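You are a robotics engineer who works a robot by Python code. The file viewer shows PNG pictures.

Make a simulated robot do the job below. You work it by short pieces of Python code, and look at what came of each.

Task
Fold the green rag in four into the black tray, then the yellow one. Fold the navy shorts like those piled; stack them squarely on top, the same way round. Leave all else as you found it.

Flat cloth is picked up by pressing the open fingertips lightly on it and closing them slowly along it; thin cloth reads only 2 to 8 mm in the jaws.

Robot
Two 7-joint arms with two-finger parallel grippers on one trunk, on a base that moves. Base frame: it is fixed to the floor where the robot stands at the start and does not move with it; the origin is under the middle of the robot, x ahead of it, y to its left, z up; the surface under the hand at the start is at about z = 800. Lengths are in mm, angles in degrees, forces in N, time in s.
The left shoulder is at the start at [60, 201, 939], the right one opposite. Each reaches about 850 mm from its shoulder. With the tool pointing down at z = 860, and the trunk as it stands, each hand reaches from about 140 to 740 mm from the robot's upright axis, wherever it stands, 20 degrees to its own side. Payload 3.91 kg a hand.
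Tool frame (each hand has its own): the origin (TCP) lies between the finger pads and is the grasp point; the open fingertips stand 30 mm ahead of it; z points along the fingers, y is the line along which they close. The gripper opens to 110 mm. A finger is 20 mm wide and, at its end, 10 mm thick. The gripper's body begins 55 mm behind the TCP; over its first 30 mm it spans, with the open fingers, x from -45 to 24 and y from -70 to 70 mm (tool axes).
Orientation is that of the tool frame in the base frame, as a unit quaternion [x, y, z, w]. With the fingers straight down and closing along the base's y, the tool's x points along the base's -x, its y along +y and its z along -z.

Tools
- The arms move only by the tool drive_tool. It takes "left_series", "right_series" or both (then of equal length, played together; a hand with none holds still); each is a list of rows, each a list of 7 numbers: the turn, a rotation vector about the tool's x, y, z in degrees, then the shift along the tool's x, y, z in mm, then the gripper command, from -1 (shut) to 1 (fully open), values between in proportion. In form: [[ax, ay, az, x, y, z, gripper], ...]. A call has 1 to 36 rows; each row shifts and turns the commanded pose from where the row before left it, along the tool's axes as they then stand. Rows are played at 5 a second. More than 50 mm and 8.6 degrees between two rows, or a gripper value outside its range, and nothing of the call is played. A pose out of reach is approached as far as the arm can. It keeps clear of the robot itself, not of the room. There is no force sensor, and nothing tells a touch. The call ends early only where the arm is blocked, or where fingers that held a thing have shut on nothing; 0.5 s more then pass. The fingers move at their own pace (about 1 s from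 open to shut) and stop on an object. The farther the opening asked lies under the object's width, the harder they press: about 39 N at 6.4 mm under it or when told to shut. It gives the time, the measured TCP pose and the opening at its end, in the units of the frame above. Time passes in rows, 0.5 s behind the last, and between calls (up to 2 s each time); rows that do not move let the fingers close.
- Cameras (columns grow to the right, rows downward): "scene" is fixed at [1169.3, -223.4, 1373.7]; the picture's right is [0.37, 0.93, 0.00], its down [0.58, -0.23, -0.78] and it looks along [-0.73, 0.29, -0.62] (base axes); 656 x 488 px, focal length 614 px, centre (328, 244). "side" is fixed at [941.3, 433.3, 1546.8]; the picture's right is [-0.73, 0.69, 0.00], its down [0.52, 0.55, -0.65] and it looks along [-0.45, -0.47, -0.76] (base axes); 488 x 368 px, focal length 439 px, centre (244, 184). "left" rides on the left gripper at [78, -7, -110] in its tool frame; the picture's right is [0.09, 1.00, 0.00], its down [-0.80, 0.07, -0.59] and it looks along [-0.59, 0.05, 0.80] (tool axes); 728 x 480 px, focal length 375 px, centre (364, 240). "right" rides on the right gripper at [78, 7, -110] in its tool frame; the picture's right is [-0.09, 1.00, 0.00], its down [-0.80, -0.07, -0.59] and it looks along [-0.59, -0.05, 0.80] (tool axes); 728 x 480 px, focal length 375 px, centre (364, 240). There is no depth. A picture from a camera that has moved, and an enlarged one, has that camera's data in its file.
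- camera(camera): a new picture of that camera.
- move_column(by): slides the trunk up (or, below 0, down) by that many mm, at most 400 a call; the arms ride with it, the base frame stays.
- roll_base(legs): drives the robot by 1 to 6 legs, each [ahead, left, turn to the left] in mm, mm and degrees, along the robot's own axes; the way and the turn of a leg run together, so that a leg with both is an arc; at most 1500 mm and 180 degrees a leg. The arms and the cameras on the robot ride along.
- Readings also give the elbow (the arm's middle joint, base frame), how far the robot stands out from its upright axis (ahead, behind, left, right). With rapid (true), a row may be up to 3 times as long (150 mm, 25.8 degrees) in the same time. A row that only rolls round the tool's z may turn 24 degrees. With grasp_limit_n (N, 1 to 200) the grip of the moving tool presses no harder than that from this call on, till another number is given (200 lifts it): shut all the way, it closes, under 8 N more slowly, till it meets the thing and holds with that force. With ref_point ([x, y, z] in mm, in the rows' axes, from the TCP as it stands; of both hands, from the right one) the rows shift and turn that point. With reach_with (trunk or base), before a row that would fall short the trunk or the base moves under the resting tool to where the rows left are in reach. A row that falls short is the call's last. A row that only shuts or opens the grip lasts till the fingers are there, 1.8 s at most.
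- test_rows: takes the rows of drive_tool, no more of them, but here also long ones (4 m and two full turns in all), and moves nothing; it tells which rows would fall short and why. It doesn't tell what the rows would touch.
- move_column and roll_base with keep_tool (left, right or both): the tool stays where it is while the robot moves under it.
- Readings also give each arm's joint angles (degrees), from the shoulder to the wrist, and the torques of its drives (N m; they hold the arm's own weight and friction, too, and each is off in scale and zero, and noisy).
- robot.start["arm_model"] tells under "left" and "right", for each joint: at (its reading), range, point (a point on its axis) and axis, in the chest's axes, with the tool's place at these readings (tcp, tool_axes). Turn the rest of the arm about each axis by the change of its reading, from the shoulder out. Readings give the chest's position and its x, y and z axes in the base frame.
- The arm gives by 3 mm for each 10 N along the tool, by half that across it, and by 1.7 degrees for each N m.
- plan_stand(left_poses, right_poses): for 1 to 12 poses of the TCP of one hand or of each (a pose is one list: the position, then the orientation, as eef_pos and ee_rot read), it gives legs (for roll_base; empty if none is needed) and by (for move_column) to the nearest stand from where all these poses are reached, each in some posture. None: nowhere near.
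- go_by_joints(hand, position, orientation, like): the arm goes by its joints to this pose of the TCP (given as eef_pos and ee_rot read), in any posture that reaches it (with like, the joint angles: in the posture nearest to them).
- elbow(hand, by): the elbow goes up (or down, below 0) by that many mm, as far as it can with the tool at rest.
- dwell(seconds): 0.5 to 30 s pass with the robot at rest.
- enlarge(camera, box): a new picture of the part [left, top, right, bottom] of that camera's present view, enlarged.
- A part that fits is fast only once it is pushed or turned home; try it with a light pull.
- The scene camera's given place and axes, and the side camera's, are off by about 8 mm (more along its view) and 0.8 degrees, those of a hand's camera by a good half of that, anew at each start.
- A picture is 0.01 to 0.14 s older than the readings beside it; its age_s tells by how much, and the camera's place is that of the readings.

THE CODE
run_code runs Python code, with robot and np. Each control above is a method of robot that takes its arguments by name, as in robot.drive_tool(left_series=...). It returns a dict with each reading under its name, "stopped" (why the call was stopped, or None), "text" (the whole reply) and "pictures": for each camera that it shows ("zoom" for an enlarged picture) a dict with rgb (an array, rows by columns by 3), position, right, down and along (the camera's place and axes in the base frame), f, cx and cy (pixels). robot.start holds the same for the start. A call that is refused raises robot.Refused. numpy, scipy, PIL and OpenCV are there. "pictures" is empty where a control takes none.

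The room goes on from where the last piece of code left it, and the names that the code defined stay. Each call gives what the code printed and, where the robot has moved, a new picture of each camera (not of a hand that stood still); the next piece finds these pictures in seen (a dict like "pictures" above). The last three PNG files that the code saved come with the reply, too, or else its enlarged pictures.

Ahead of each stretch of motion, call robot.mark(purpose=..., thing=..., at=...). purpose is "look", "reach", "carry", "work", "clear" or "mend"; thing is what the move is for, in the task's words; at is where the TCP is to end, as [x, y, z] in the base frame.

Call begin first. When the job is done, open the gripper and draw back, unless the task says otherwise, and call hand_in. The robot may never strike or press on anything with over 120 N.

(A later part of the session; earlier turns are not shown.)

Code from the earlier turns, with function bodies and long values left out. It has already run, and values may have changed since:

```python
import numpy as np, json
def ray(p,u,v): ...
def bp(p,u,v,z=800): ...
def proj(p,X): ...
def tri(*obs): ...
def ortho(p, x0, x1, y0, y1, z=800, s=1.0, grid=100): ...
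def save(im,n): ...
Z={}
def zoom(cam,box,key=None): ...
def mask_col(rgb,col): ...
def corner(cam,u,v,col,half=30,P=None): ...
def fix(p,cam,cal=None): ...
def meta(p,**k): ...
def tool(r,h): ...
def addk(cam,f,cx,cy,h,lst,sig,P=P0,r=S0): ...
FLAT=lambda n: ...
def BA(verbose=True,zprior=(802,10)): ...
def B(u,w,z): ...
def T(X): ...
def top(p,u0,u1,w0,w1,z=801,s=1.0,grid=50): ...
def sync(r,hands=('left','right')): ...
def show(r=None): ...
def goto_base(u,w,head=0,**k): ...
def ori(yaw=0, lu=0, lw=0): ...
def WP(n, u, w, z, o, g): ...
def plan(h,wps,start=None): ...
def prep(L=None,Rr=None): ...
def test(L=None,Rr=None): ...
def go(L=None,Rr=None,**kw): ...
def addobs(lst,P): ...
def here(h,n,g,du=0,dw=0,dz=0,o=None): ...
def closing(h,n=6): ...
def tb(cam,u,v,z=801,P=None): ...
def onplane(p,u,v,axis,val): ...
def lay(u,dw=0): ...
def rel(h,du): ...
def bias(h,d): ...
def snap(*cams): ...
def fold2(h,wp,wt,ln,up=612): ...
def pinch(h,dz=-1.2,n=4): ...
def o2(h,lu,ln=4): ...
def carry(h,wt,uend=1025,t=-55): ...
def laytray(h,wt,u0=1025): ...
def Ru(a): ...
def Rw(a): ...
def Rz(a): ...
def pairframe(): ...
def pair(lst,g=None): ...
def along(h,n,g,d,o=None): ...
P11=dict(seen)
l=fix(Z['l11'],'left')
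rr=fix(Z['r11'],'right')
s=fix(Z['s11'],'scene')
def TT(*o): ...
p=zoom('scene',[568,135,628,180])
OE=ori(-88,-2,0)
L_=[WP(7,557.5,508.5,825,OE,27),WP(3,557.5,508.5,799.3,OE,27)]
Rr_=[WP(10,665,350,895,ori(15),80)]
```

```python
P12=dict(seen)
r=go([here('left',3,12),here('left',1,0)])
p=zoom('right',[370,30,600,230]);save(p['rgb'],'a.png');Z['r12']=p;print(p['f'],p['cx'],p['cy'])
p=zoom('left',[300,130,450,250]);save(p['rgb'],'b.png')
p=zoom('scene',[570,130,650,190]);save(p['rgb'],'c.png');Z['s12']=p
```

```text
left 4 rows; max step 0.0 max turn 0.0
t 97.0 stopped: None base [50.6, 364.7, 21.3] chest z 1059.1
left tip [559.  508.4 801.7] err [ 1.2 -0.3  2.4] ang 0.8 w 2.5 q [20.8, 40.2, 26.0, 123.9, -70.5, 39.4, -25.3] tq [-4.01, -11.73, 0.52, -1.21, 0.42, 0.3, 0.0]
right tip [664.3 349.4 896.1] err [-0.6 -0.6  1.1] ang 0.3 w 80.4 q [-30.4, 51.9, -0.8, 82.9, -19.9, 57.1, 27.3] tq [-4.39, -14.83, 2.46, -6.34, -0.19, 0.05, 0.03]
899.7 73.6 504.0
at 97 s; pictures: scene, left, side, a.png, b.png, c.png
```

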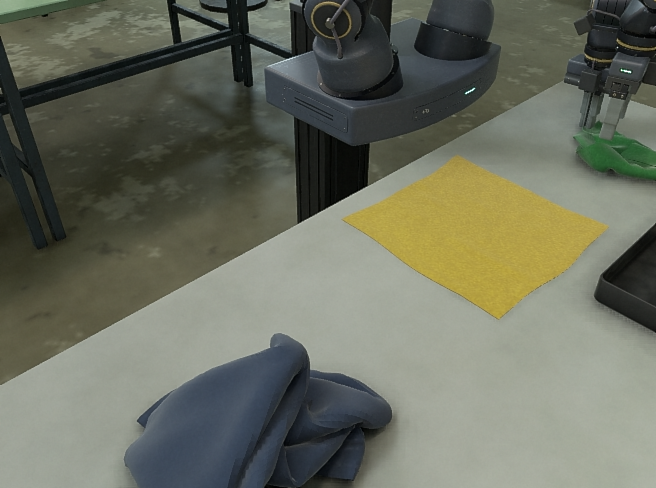

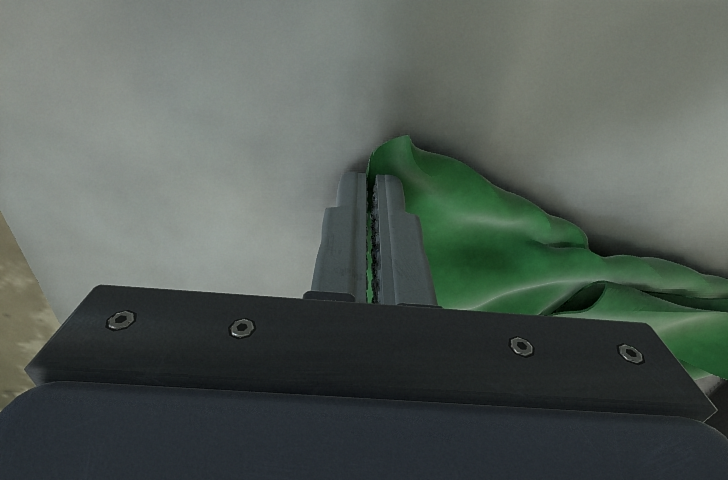

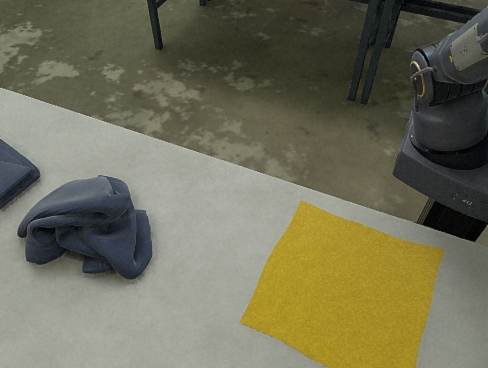

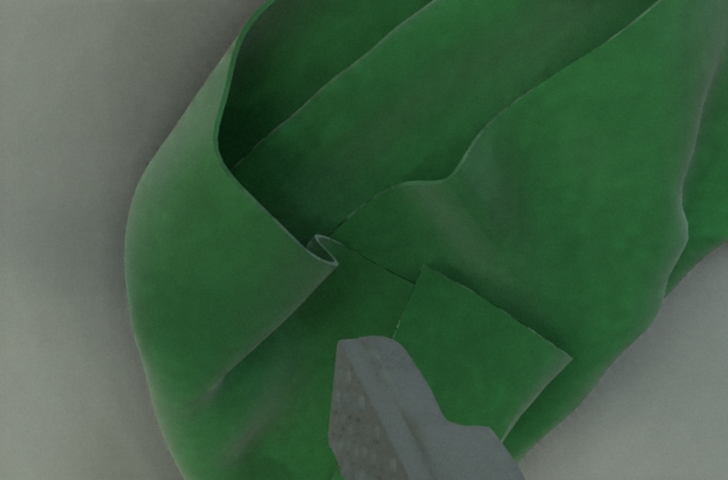

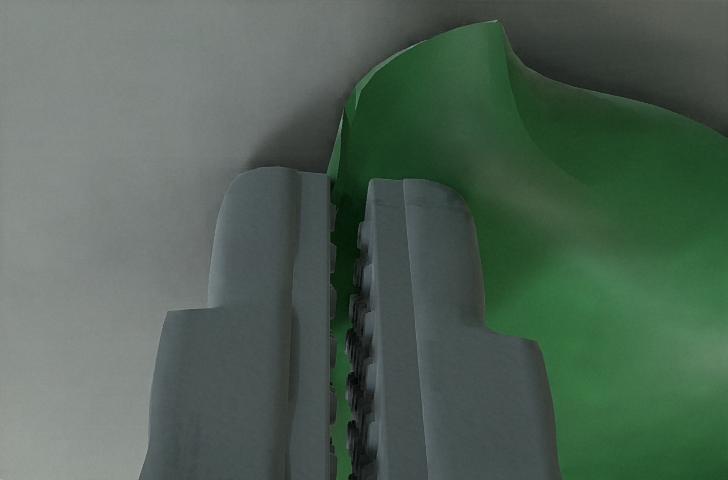

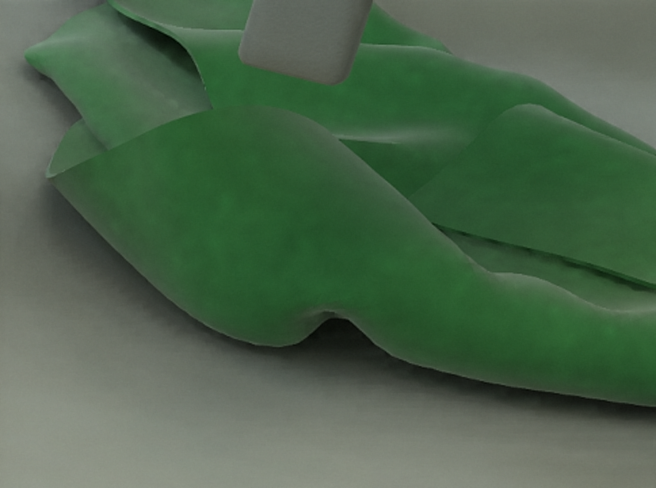

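```python
robot.mark(purpose='mend',thing='green rag',at=B(510,630,975).tolist())
L_=[WP(3,553,515,830,OE,0),WP(8,510,625,945,ori(-80,0,5),0)]
Rr_=[WP(3,665,350,895,ori(15),80),WP(8,610,370,895,ori(15),80)]
r=go(L_,Rr_)
```

```text
left 11 rows; max step 28.6 max turn 1.2
right 11 rows; max step 12.2 max turn 0.0
t 98.6 stopped: stopped in row 6 (left hand): the held thing left the tool; the commanded pose is now the measured one base [50.6, 364.7, 21.3] chest z 1059.0
left tip [547.7 528.  854.8] err [ 36.8 -98.9 -90.1] ang 7.4 w 0.0 q [27.9, 29.2, 33.1, 125.2, -55.2, 43.4, -38.7] tq [-4.14, -13.4, 1.87, -3.93, 0.16, 0.06, -0.04]
right tip [660.4 351.  895.8] err [ 50.5 -19.    0.8] ang 0.3 w 80.4 q [-30.7, 51.6, -0.8, 83.6, -19.9, 56.7, 27.8] tq [-4.73, -14.41, 2.16, -6.17, -0.2, -0.05, 0.08]
t: 98.6
left_eef_pos: [312.6, 693.4, 884.8]
left_ee_rot: [0.533, 0.846, 0.005, 0.017]
left_width: 0.0
left_joint angles: [27.9, 29.2, 33.1, 125.2, -55.2, 43.4, -38.7]
left_joint torques: [-4.14, -13.4, 1.87, -3.93, 0.16, 0.06, -0.04]
left_elbow: [103.0, 789.0, 1310.0]
right_eef_pos: [483.9, 570.3, 925.8]
right_ee_rot: [-0.313, 0.95, 0.0, -0.001]
right_width: 80.4
right_joint angles: [-30.7, 51.6, -0.8, 83.6, -19.9, 56.7, 27.8]
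right_joint torques: [-4.73, -14.41, 2.16, -6.17, -0.2, -0.05, 0.08]
right_elbow: [370.0, 333.0, 1303.0]
left joints allow a turn about the tool's z of: [140.0, -320.0]
right joints allow a turn about the tool's z of: [190.0, -220.0]
trunk travel left (down, up): [-503.0, 87.0]
robot x, y, heading: [50.6, 364.7, 21.3]
stands out: [540.0, 290.0, 450.0, 300.0]
chest position: [50.3, 365.8, 1059.0]
chest axes: [[0.931, 0.365, -0.002], [-0.365, 0.931, -0.0008], [0.0016, 0.0015, 1.0]]
stopped in row 6 (left hand): the held thing left the tool; the commanded pose is now the measured one
at 99 s; pictures: scene, right, left, side
```

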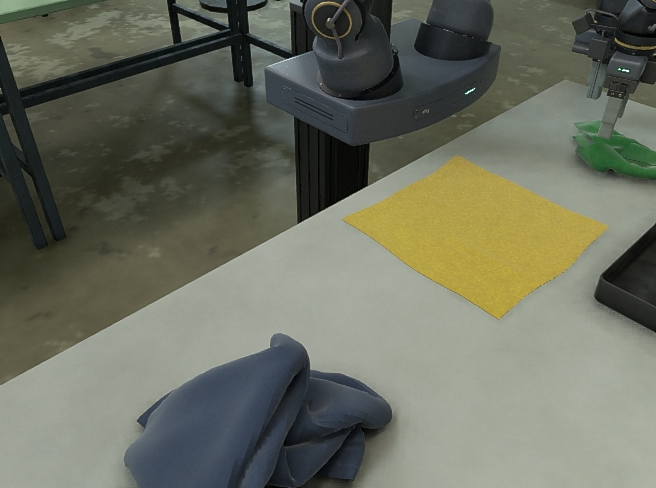

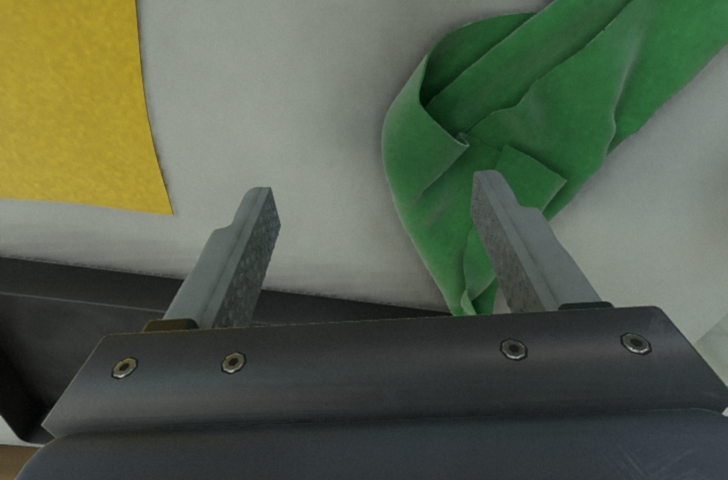

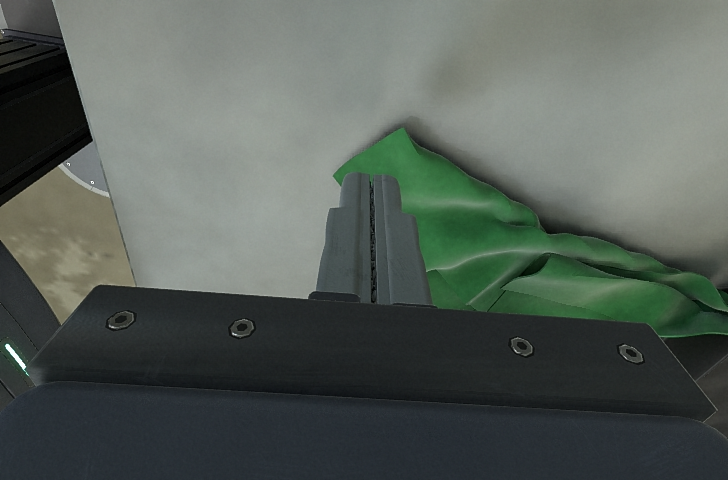

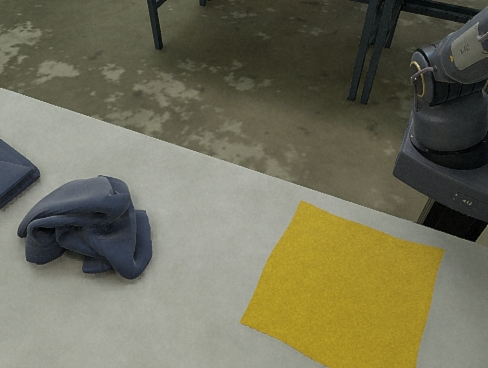

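```python
P13=dict(seen)
print(tb('left',333,176),tb('left',403,127,808))
save(np.hstack([top(fix(P13[c],c),500,720,350,590,z=804,s=2.5,grid=20) for c in('left','right')]),'a.png')
p=zoom('scene',[560,110,656,182]);save(p['rgb'],'c.png');Z['s13']=p;print(p['f'],p['cx'],p['cy'])
```

```text
[531.6 505.5 801. ] [563.1 541.5 808. ]
4162.4 -1567.1 908.2
at 99 s; pictures: a.png, c.png
```

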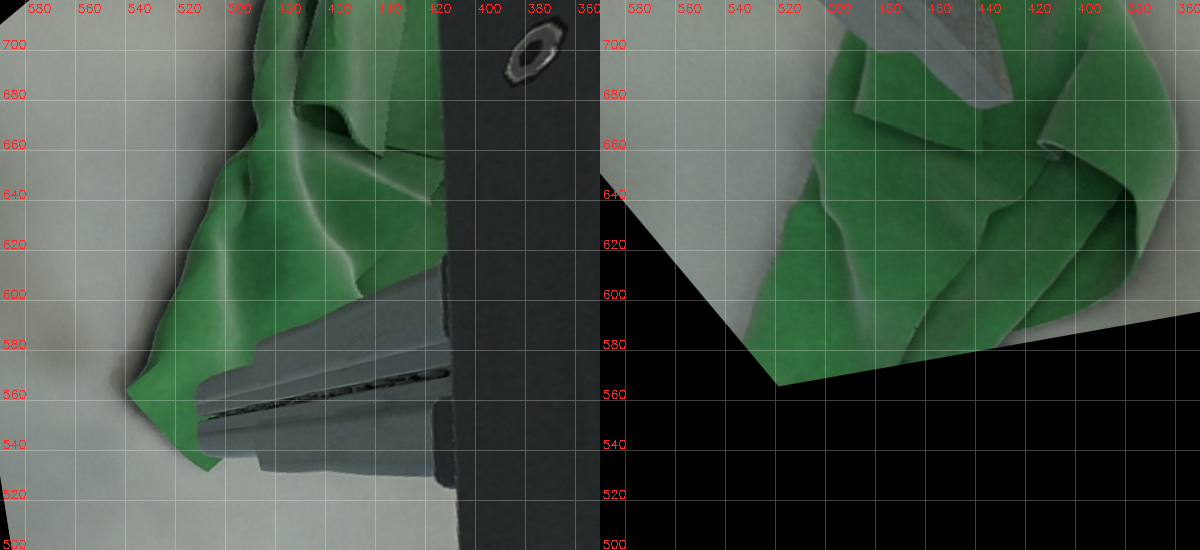

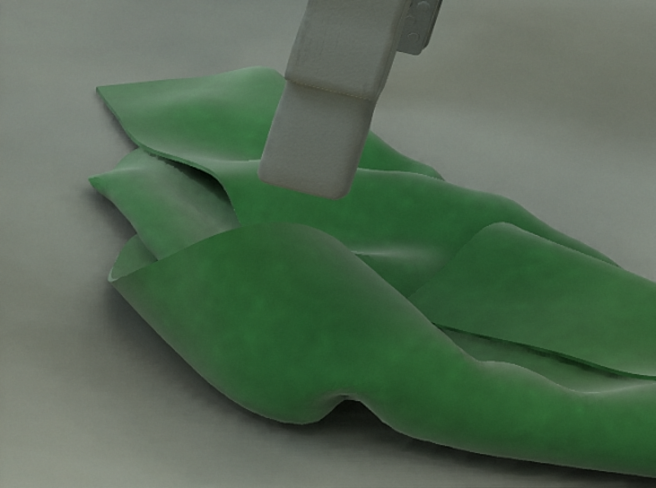

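```python
robot.mark(purpose='mend',thing='green rag',at=B(561,495,829).tolist())
OE=ori(-127,-0.7,0.5)
r=go([WP(6,561,495,822,OE,44),WP(3,561,495,799.6,OE,44),WP(4,561,495,799.6,OE,12),WP(1,561,495,799.6,OE,0)])
```

```text
left 14 rows; max step 10.5 max turn 6.8
t 103.7 stopped: None base [50.6, 364.7, 21.3] chest z 1060.0
left tip [561.7 494.1 801.9] err [ 0.6 -0.9  2.3] ang 0.2 w 8.7 q [24.3, 43.9, 32.8, 121.6, -70.4, 44.9, -63.8] tq [-4.08, -12.93, 0.71, -1.73, 0.15, 0.43, 0.0]
right tip [660.2 350.9 895.7] err [-0.2 -0.  -0.1] ang 0.0 w 80.4 q [-30.7, 51.7, -0.8, 83.7, -19.9, 56.6, 27.8] tq [-4.35, -14.67, 2.26, -5.96, -0.21, 0.04, 0.03]
at 104 s; pictures: scene, left, side
```

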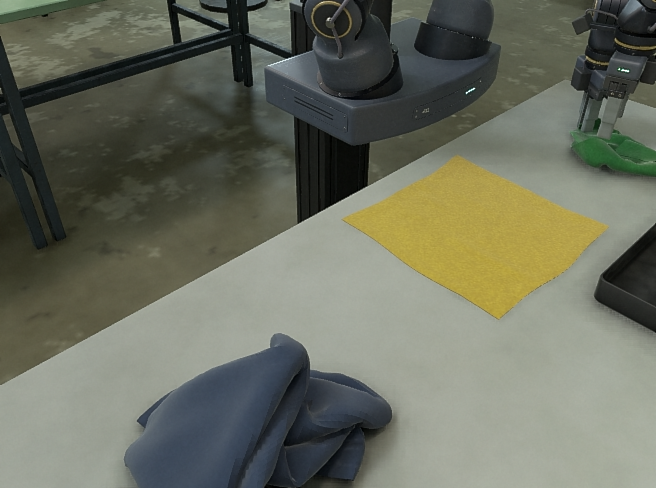

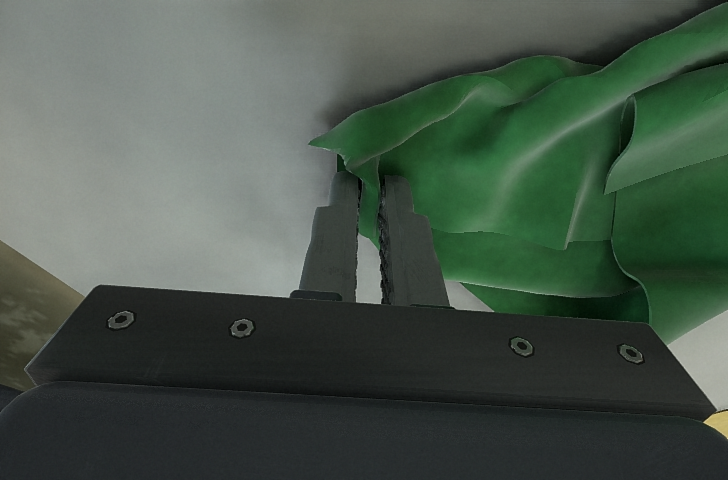

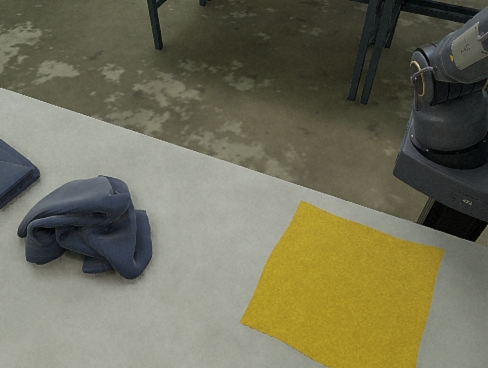

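```python
robot.mark(purpose='mend',thing='green rag',at=B(520,620,975).tolist())
L_=[WP(3,559,500,830,OE,0),WP(8,520,615,945,ori(-100,0,5),0)]
Rr_=[WP(3,660,350,895,ori(15),80),WP(8,615,370,895,ori(15),80)]
r=go(L_,Rr_)
```

```text
left 11 rows; max step 29.6 max turn 3.4
right 11 rows; max step 10.2 max turn 0.1
t 106.4 stopped: None base [50.6, 364.7, 21.3] chest z 1059.9
left tip [520.5 614.9 945.5] err [ 0.5 -0.   0.5] ang 0.2 w 8.7 q [55.2, 7.8, 44.9, 120.4, -25.2, 53.9, -95.2] tq [-3.56, -10.99, 1.07, -5.87, 0.08, 0.09, 0.04]
right tip [614.8 369.9 895. ] err [-0.2 -0.1  0. ] ang 0.2 w 80.4 q [-35.5, 49.3, -0.8, 91.0, -19.7, 53.1, 33.5] tq [-3.33, -13.52, 2.03, -6.24, -0.15, 0.12, -0.01]
at 107 s; pictures: scene, right, left, side
```

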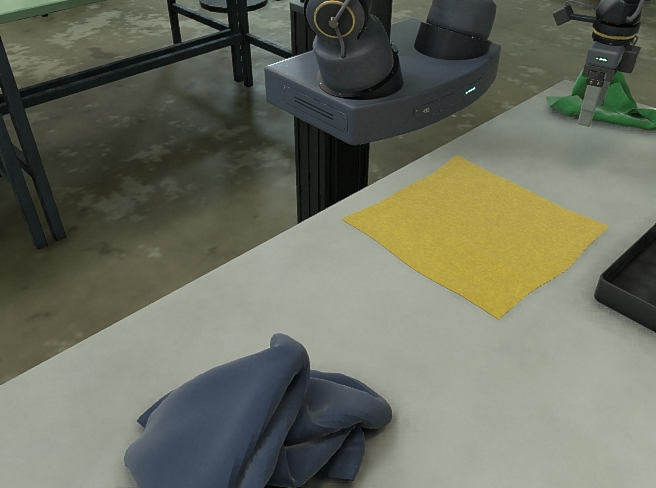

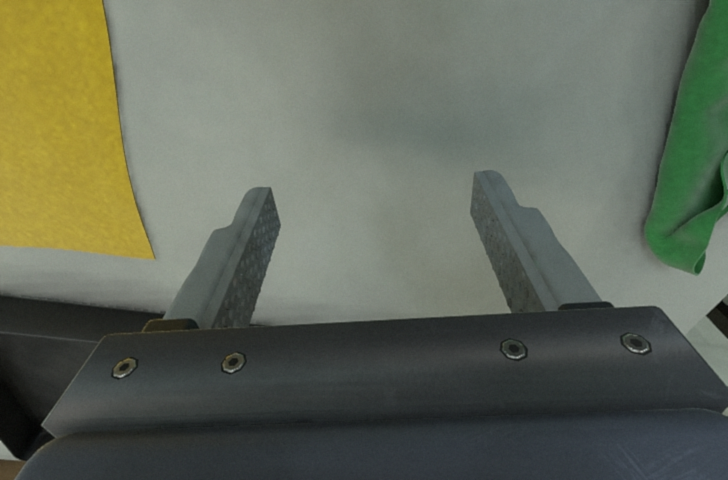

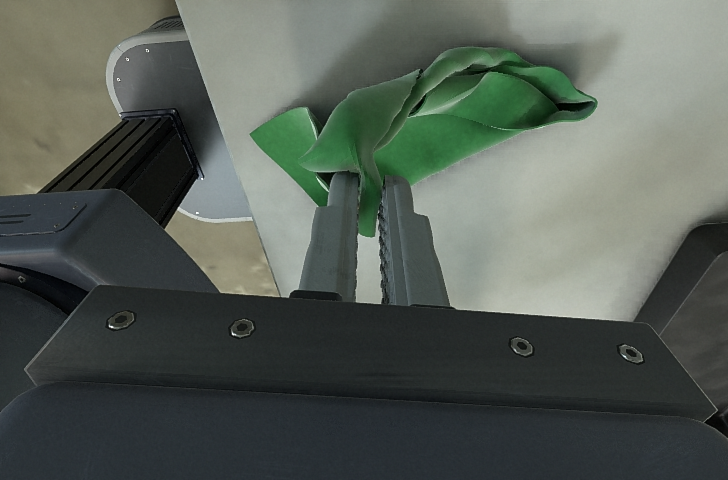

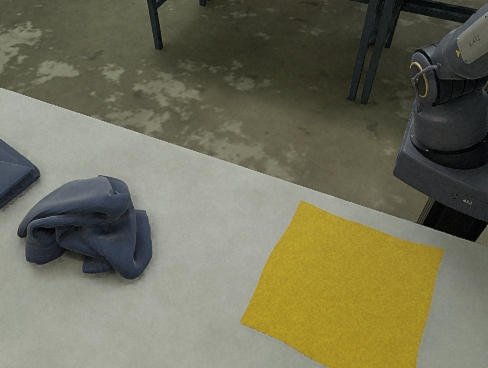

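```python
P14=dict(seen)
print(tb('left',250,134),tb('left',306,107,806),tb('left',323,205),tb('left',598,102,810))
p=zoom('left',[230,30,610,280]);save(p['rgb'],'a.png')
p=zoom('scene',[530,50,656,145]);save(p['rgb'],'c.png')
```

```text
[425.3 580.5 801. ] [473.6 600.  806. ] [471.7 508.7 801. ] [681.9 588.5 810. ]
at 107 s; pictures: a.png, c.png
```

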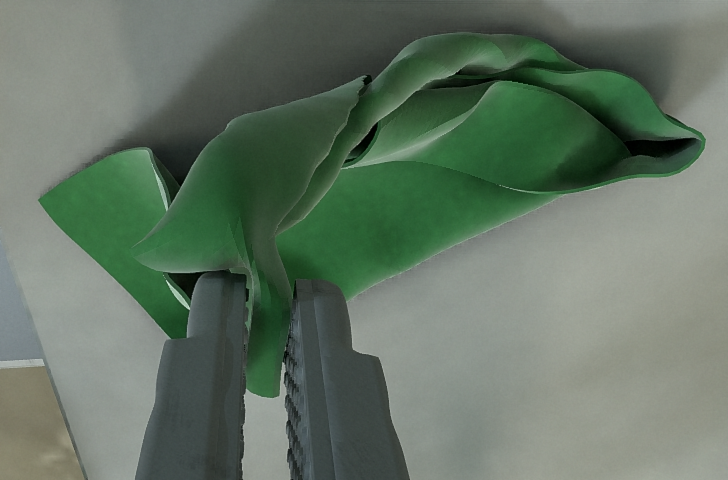

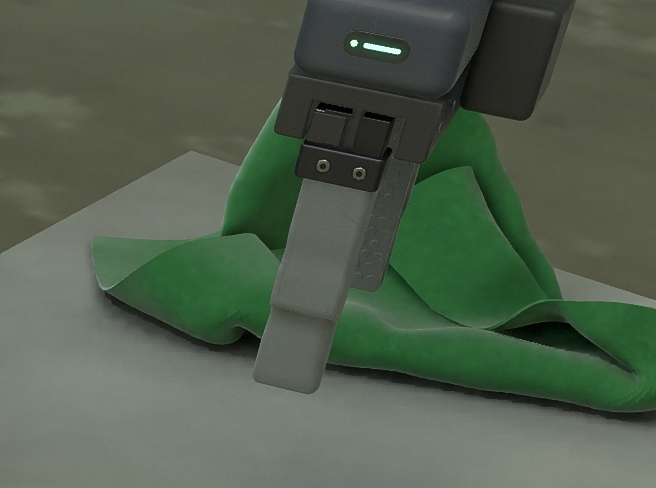

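```python
robot.mark(purpose='mend',thing='green rag',at=B(715,530,925).tolist())
r=go([WP(10,715,530,895,ori(-110,0,5),0)],None,grasp_limit_n=10)
r=go(None,[WP(7,530,480,880,ori(45),60)])
```

```text
left 10 rows; max step 21.9 max turn 1.0
t 109.2 stopped: None base [50.6, 364.7, 21.3] chest z 1059.0
left tip [714.6 530.  895.3] err [-0.5 -0.1  0.3] ang 0.4 w 10.4 q [24.9, 45.9, 38.9, 85.7, -47.2, 66.0, -80.6] tq [-6.1, -20.78, 3.0, -4.55, 0.04, -0.19, 0.02]
right tip [615.  369.9 894.9] err [ 0.  -0.2 -0.1] ang 0.2 w 80.4 q [-35.5, 49.1, -0.8, 91.1, -19.7, 53.1, 33.6] tq [-3.89, -14.25, 2.14, -5.94, -0.17, -0.03, 0.06]
right 7 rows; max step 20.0 max turn 4.3
t 111.3 stopped: None base [50.6, 364.7, 21.3] chest z 1059.0
left tip [714.8 529.9 895.2] err [-0.3 -0.1  0.2] ang 0.3 w 10.4 q [24.9, 46.0, 39.0, 85.6, -47.2, 66.1, -81.2] tq [-6.44, -20.43, 2.96, -4.94, 0.18, -0.07, 0.0]
right tip [529.4 479.9 880.6] err [-0.7 -0.1  0.6] ang 0.2 w 59.5 q [-46.1, 56.7, 7.9, 88.9, -24.2, 53.1, 23.7] tq [-2.83, -14.59, 2.51, -5.5, -0.19, -0.08, 0.08]
at 111 s; pictures: scene, right, left, side
```

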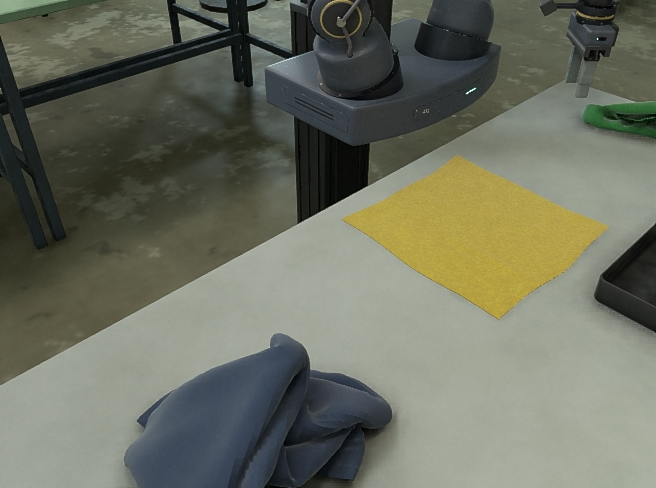

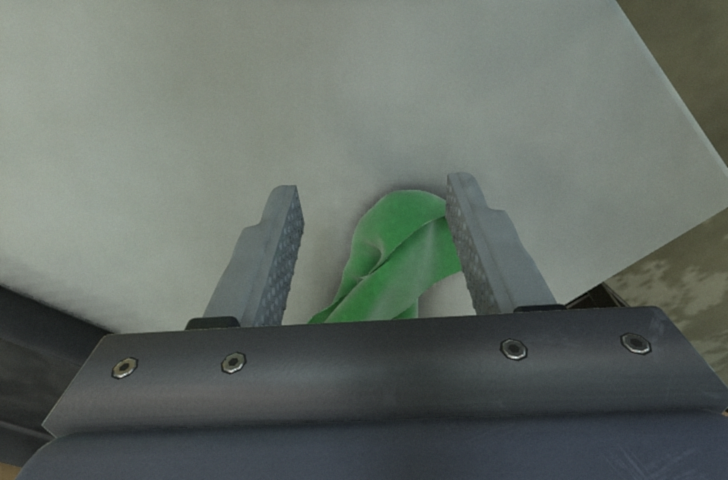

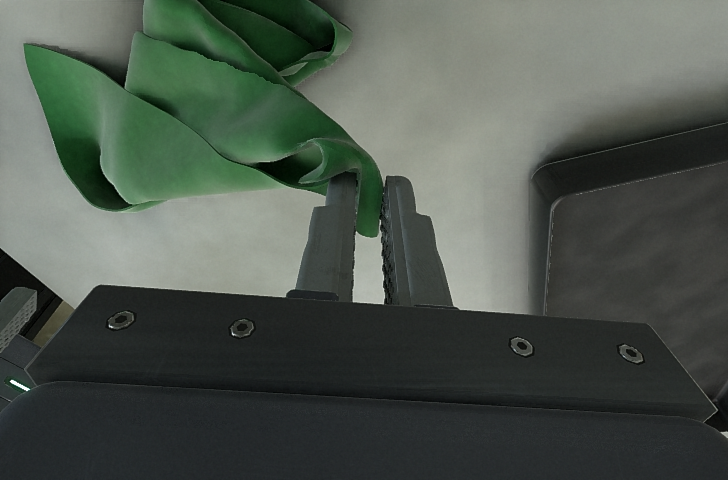

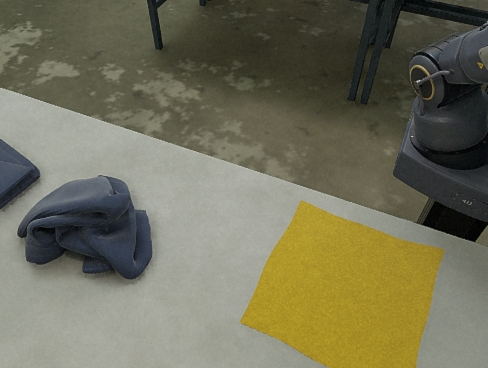

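```python
P15=dict(seen);P15.update(snap('left'))
print(tb('left',24,43,P=P15),tb('left',125,88,805,P=P15),tb('left',75,190,805,P=P15))
save(np.hstack([top(fix(P15[c],c),460,760,460,700,z=804,s=2.2,grid=20) for c in('left','right')]),'a.png')
p=zoom('left',[0,0,400,260]);save(p['rgb'],'b.png')
p=zoom('scene',[570,85,656,150]);save(p['rgb'],'c.png')
```

```text
[546.  612.3 801. ] [585.1 578.5 805. ] [507.6 528.7 805. ]
at 111 s; pictures: a.png, b.png, c.png
```

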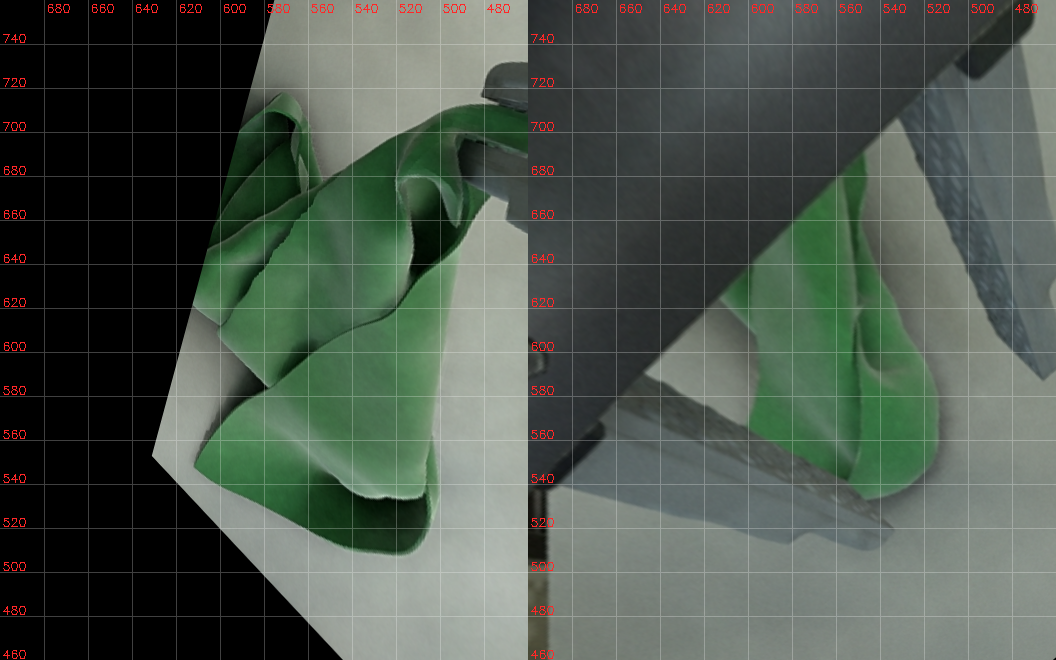

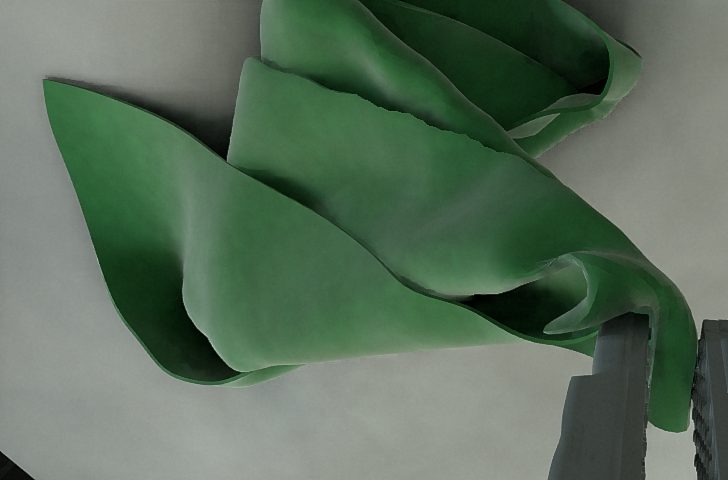

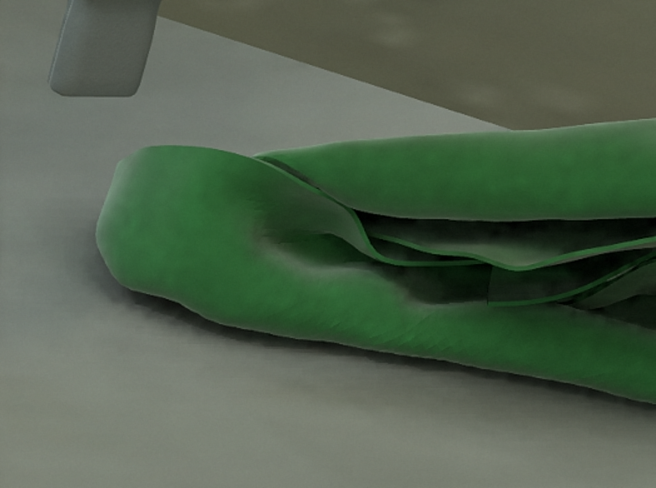

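```python
robot.mark(purpose='mend',thing='green rag',at=B(541,585,829).tolist())
Rr_=[WP(9,545,585,858,ori(-25),50)]
test(None,Rr_+[WP(4,541,585,800,ori(-25),50)])
r=go(None,Rr_)
```

```text
right 13 rows; max step 19.5 max turn 7.8
every row is in reach
right 9 rows; max step 12.0 max turn 7.8
t 113.7 stopped: None base [50.6, 364.7, 21.3] chest z 1059.0
left tip [714.7 529.9 895.1] err [-0.4 -0.1  0.1] ang 0.3 w 10.4 q [24.9, 46.0, 39.0, 85.6, -47.2, 66.1, -81.1] tq [-6.36, -20.51, 2.88, -4.82, 0.15, -0.08, -0.02]
right tip [544.5 585.4 858.7] err [-0.4  0.5  0.7] ang 0.2 w 49.4 q [-59.7, 73.7, -6.8, 61.9, -4.9, 61.6, 84.5] tq [-2.7, -18.68, 1.18, -6.47, -0.28, -0.08, 0.01]
at 114 s; pictures: scene, right, side
```

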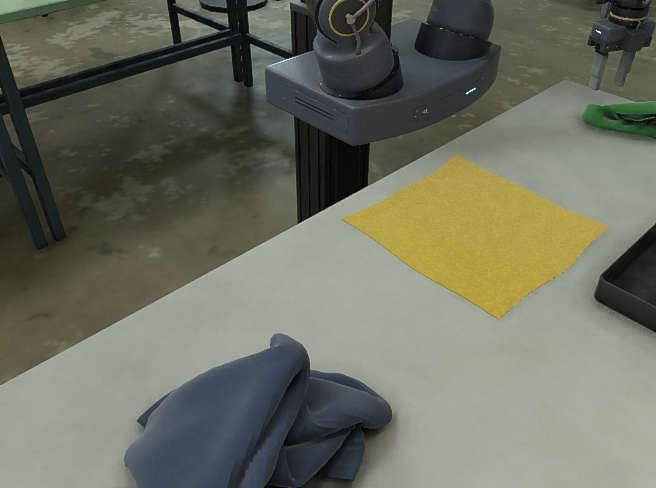

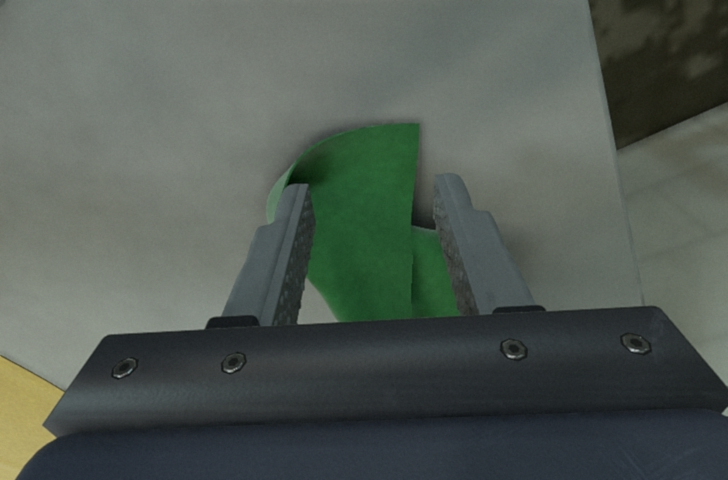

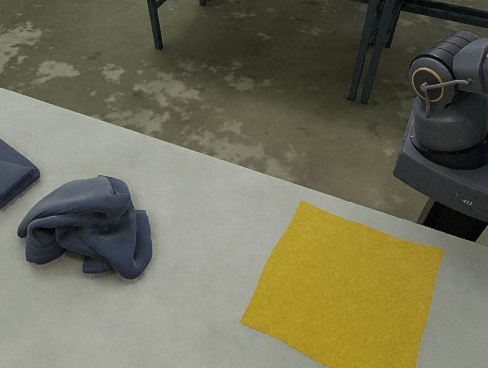

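```python
P16=dict(seen)
fr=fix(P16['right'],'right');fl=fix(P15['left'],'left')
D=TT((fr,419,123),(fl,24,43))
TT((fr,412,225),(fl,125,88))
save(np.hstack([top(fl,460,700,480,680,z=D[2],s=2.5,grid=20),top(fr,460,700,480,680,z=D[2],s=2.5,grid=20)]),'a.png')
```

```text
[545.8 612.6 800.8] [[-0.5, 0.3], [-0.4, -0.6]]
[592.5 582.8 815.7] [[-3.8, 2.0], [-2.4, -4.7]]
at 114 s; pictures: a.png
```

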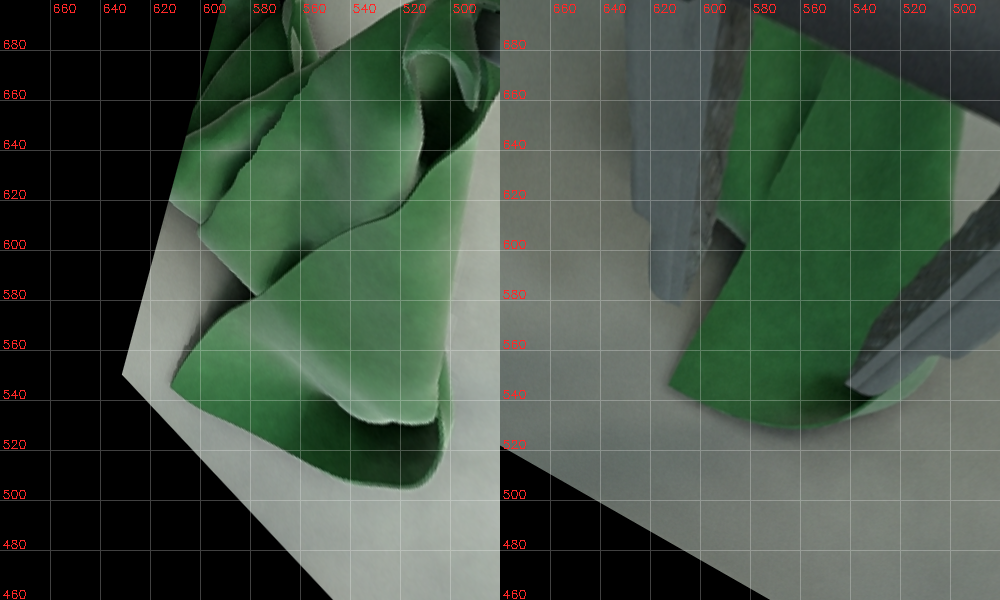

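```python
OD=ori(-24)
r=go(None,[WP(3,544,581.5,815,OD,44),WP(3,544,581.5,799.0,OD,44),WP(4,544,581.5,799.0,OD,12),WP(1,544,581.5,799.0,OD,0)])
```

```text
right 11 rows; max step 17.9 max turn 0.3
t 118.5 stopped: None base [50.6, 364.7, 21.3] chest z 1059.0
left tip [714.6 530.  895.2] err [-0.4  0.   0.2] ang 0.3 w 10.4 q [24.9, 46.0, 39.0, 85.5, -47.2, 66.1, -81.1] tq [-6.67, -20.58, 3.02, -4.68, 0.14, -0.09, -0.01]
right tip [543.6 582.2 801.6] err [-0.4  0.8  2.6] ang 0.2 w 2.3 q [-58.7, 78.8, -6.9, 63.5, -5.3, 54.6, 83.6] tq [-2.66, -16.1, 0.54, -5.03, -0.21, 0.06, 0.07]
at 119 s; pictures: scene, right, side
```

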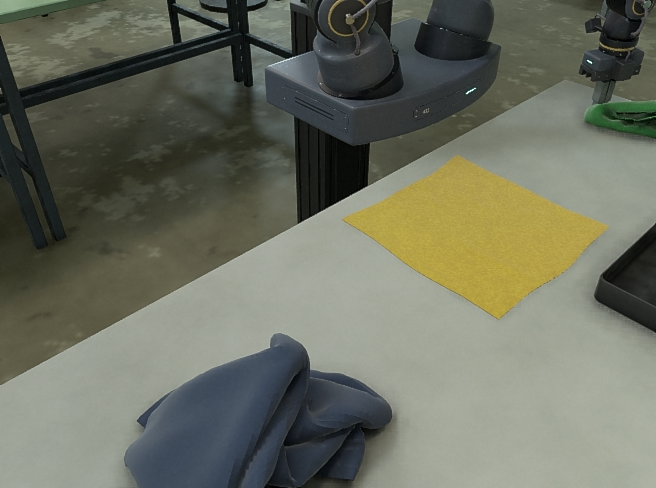

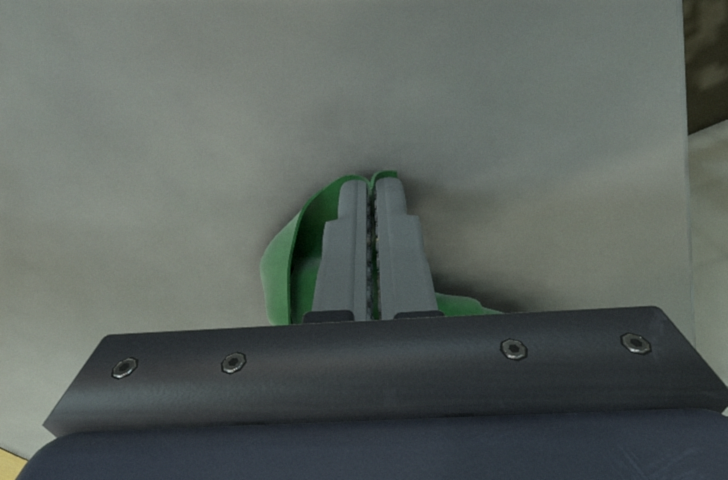

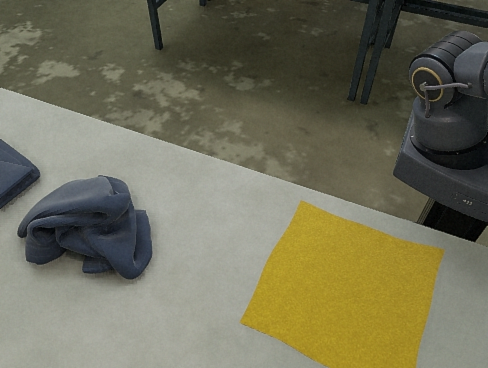

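```python
robot.mark(purpose='mend',thing='green rag',at=B(735,450,1170).tolist())
L_=[WP(3,712,528,925,ori(-105,0,4),0),WP(11,725,450,1140,ori(-20),0),WP(4,735,450,1145,ori(-10),0)]
Rr_=[WP(3,545,575,835,ori(-20),0),WP(11,540,455,1060,ori(0),0),WP(4,515,450,1055,ori(0),0)]
test(L_,Rr_)
r=go(L_,Rr_)
```

```text
left 18 rows; max step 28.0 max turn 7.7
right 18 rows; max step 31.4 max turn 1.8
every row is in reach
left 18 rows; max step 28.0 max turn 7.7
right 18 rows; max step 31.4 max turn 1.8
t 123.1 stopped: None base [50.6, 364.7, 21.3] chest z 1059.5
left tip [ 734.3  449.1 1145.3] err [-0.6 -0.9  0.3] ang 0.2 w 10.6 q [-8.6, 40.2, 25.7, 48.8, -34.5, 102.7, 15.2] tq [-6.89, -20.33, 1.44, -6.07, 0.12, -0.11, 0.02]
right tip [ 515.1  450.  1056.2] err [0.  0.1 1.2] ang 0.2 w 2.3 q [-56.8, 38.3, -2.3, 82.7, -10.5, 75.7, 58.4] tq [-2.08, -11.67, 1.55, -7.34, -0.21, 0.02, 0.0]
at 123 s; pictures: scene, right, left, side
```

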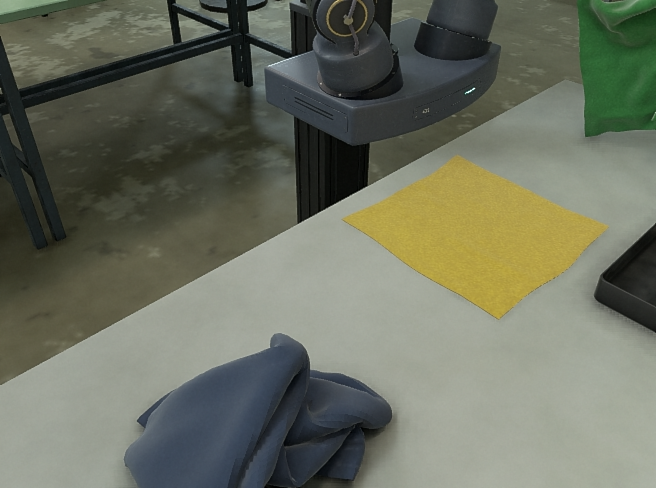

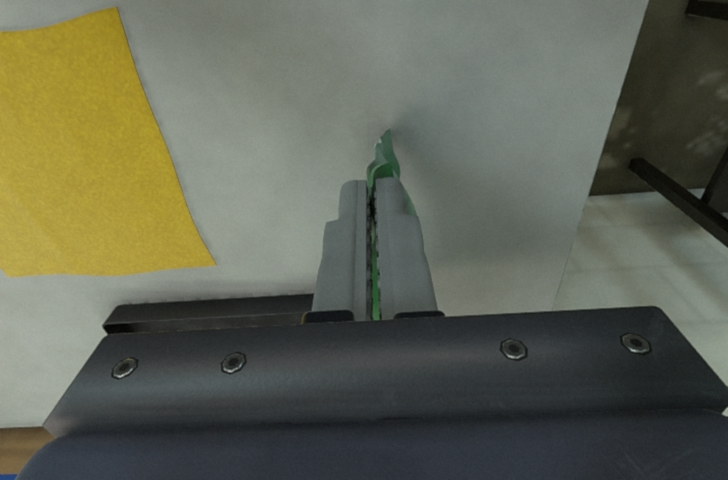

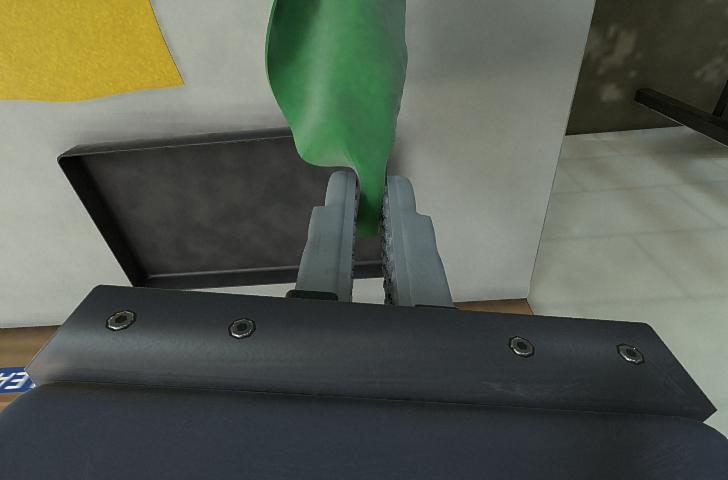

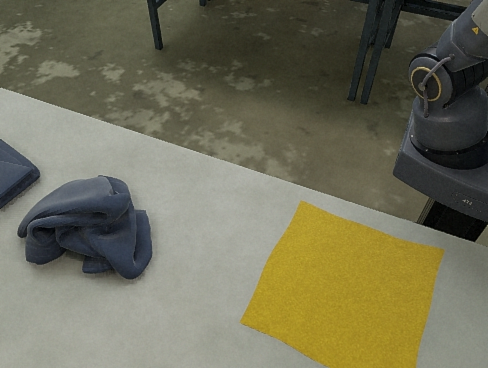

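```python
p=zoom('scene',[540,0,656,150]);save(p['rgb'],'a.png')
p=zoom('left',[230,0,500,260]);save(p['rgb'],'b.png')
p=zoom('right',[310,110,450,330]);save(p['rgb'],'c.png')
fs=fix(seen['scene'],'scene')
for q in((586,136),(655,128),(580,5)): print(onplane(fs,*q,1,450))
```

```text
[586.9 450.  812.4]
[701.  450.  872.6]
[ 510.8  450.  1041.5]
at 125 s; pictures: a.png, b.png, c.png
```

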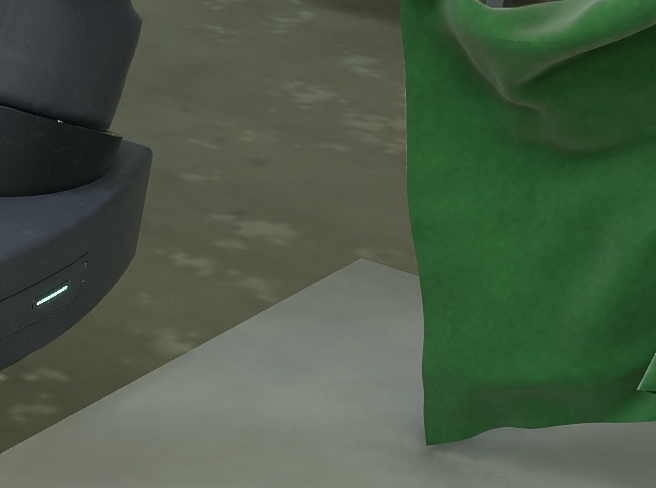

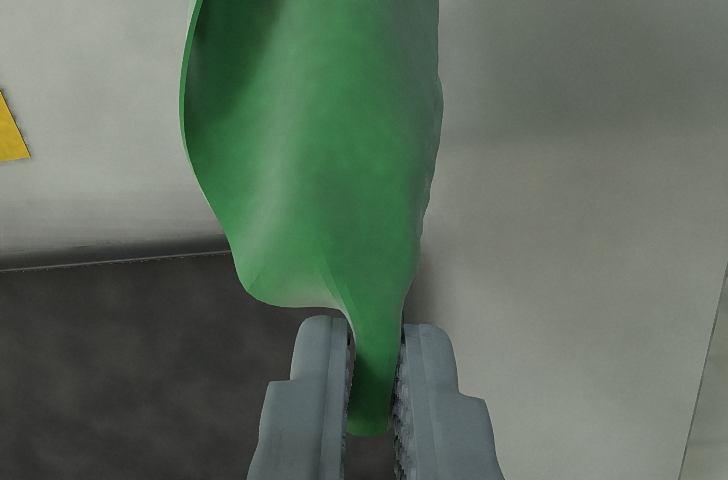

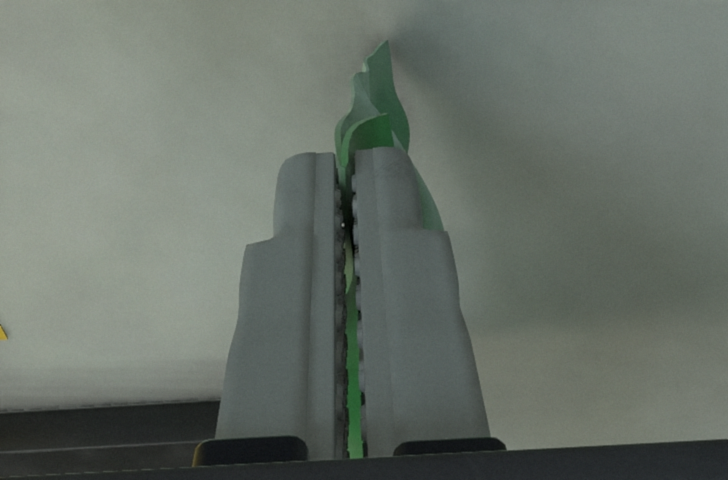

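```python
robot.mark(purpose='work',thing='green rag',at=B(742,540,1125).tolist())
L_=[WP(7,742,500,1100,ori(0),0)]
Rr_=[WP(7,474,500,1100,ori(0),0)]
r=go(L_,Rr_)
p=zoom('scene',[520,0,656,150]);save(p['rgb'],'a.png')
```

```text
left 7 rows; max step 9.7 max turn 1.4
right 7 rows; max step 11.3 max turn 0.0
t 127.1 stopped: None base [50.6, 364.7, 21.3] chest z 1059.5
left tip [ 741.1  499.6 1100.9] err [-0.8 -0.2  0.9] ang 0.3 w 10.6 q [-1.3, 37.6, 23.1, 57.2, -32.5, 94.5, 20.4] tq [-7.19, -19.4, 1.59, -6.75, 0.02, 0.01, 0.0]
right tip [ 473.3  499.5 1100.6] err [-0.8 -0.5  0.6] ang 0.2 w 2.3 q [-63.4, 41.1, -0.5, 72.6, -8.9, 84.4, 64.8] tq [-1.42, -12.81, 1.27, -7.36, -0.14, -0.04, -0.04]
at 127 s; pictures: scene, right, left, side, a.png
```

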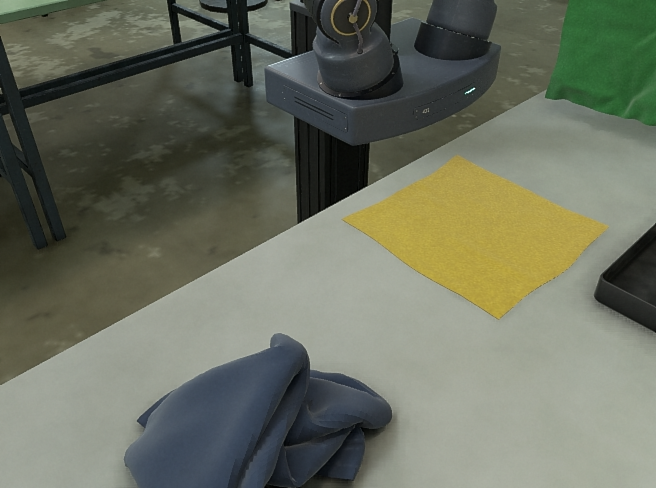

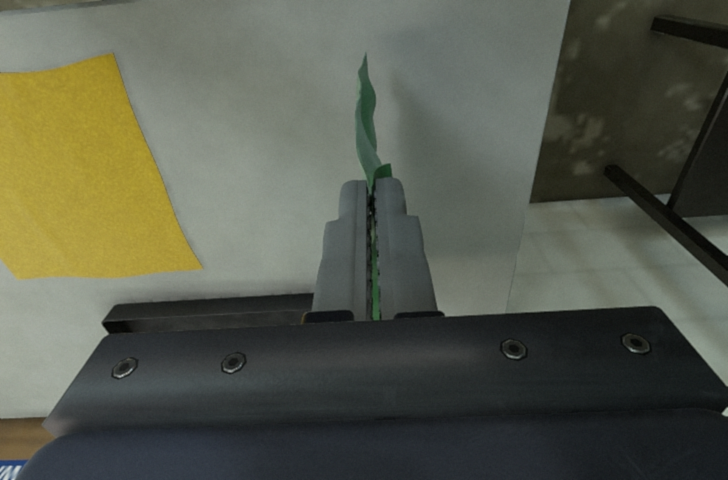

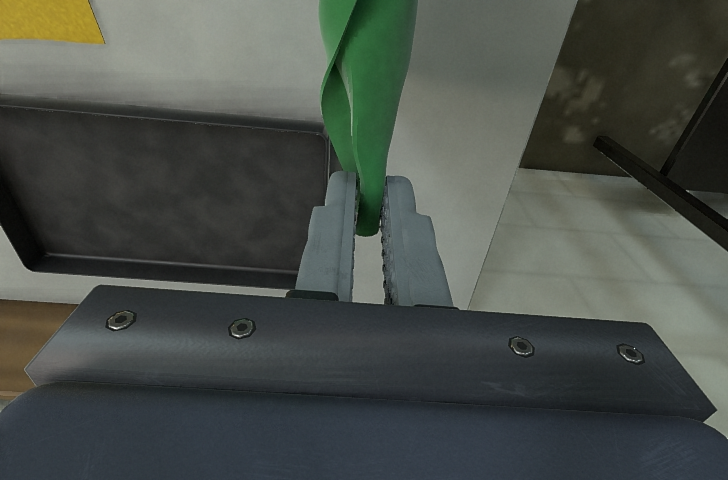

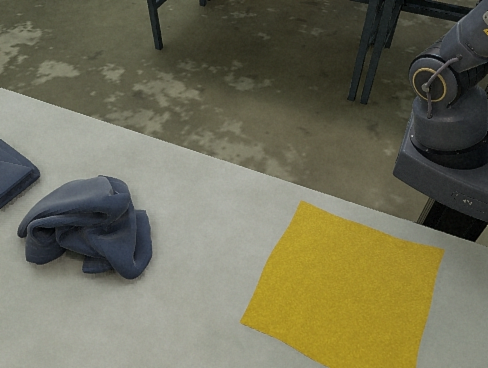

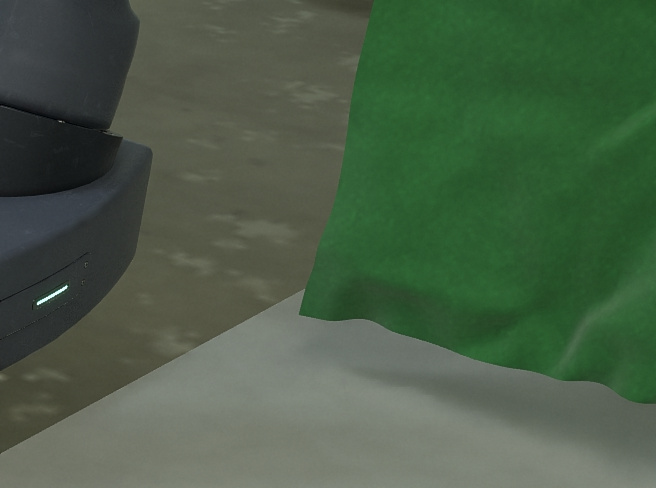

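```python
fs=fix(seen['scene'],'scene')
for q in((546,97),(655,124)): print(onplane(fs,*q,1,500))
robot.mark(purpose='work',thing='green rag',at=B(742,285,935).tolist())
def ph1(u): return [WP(2,u,492,1072,ori(0),0),WP(3,u,435,1035,ori(0),0),WP(8,u,285,908,ori(0,0,3),0)]
r=go(ph1(744),ph1(472))
```

```text
[464.4 500.  836.1]
[684.3 500.  856.7]
left 13 rows; max step 25.8 max turn 0.4
right 13 rows; max step 25.8 max turn 0.4
t 131.6 stopped: None base [50.6, 364.7, 21.3] chest z 1059.2
left tip [743.8 284.6 908.4] err [-0.1 -0.3  0.4] ang 0.3 w 10.6 q [-15.1, 61.3, 20.8, 62.7, -35.5, 70.3, 42.9] tq [-7.48, -23.26, 1.9, -6.2, 0.16, -0.12, 0.01]
right tip [471.5 283.6 908.6] err [-0.5 -1.6  0.6] ang 0.4 w 2.3 q [-48.1, 28.7, -9.1, 124.8, -19.2, 43.2, 55.3] tq [-2.05, -7.87, 1.39, -5.06, -0.23, 0.14, 0.02]
at 132 s; pictures: scene, right, left, side
```

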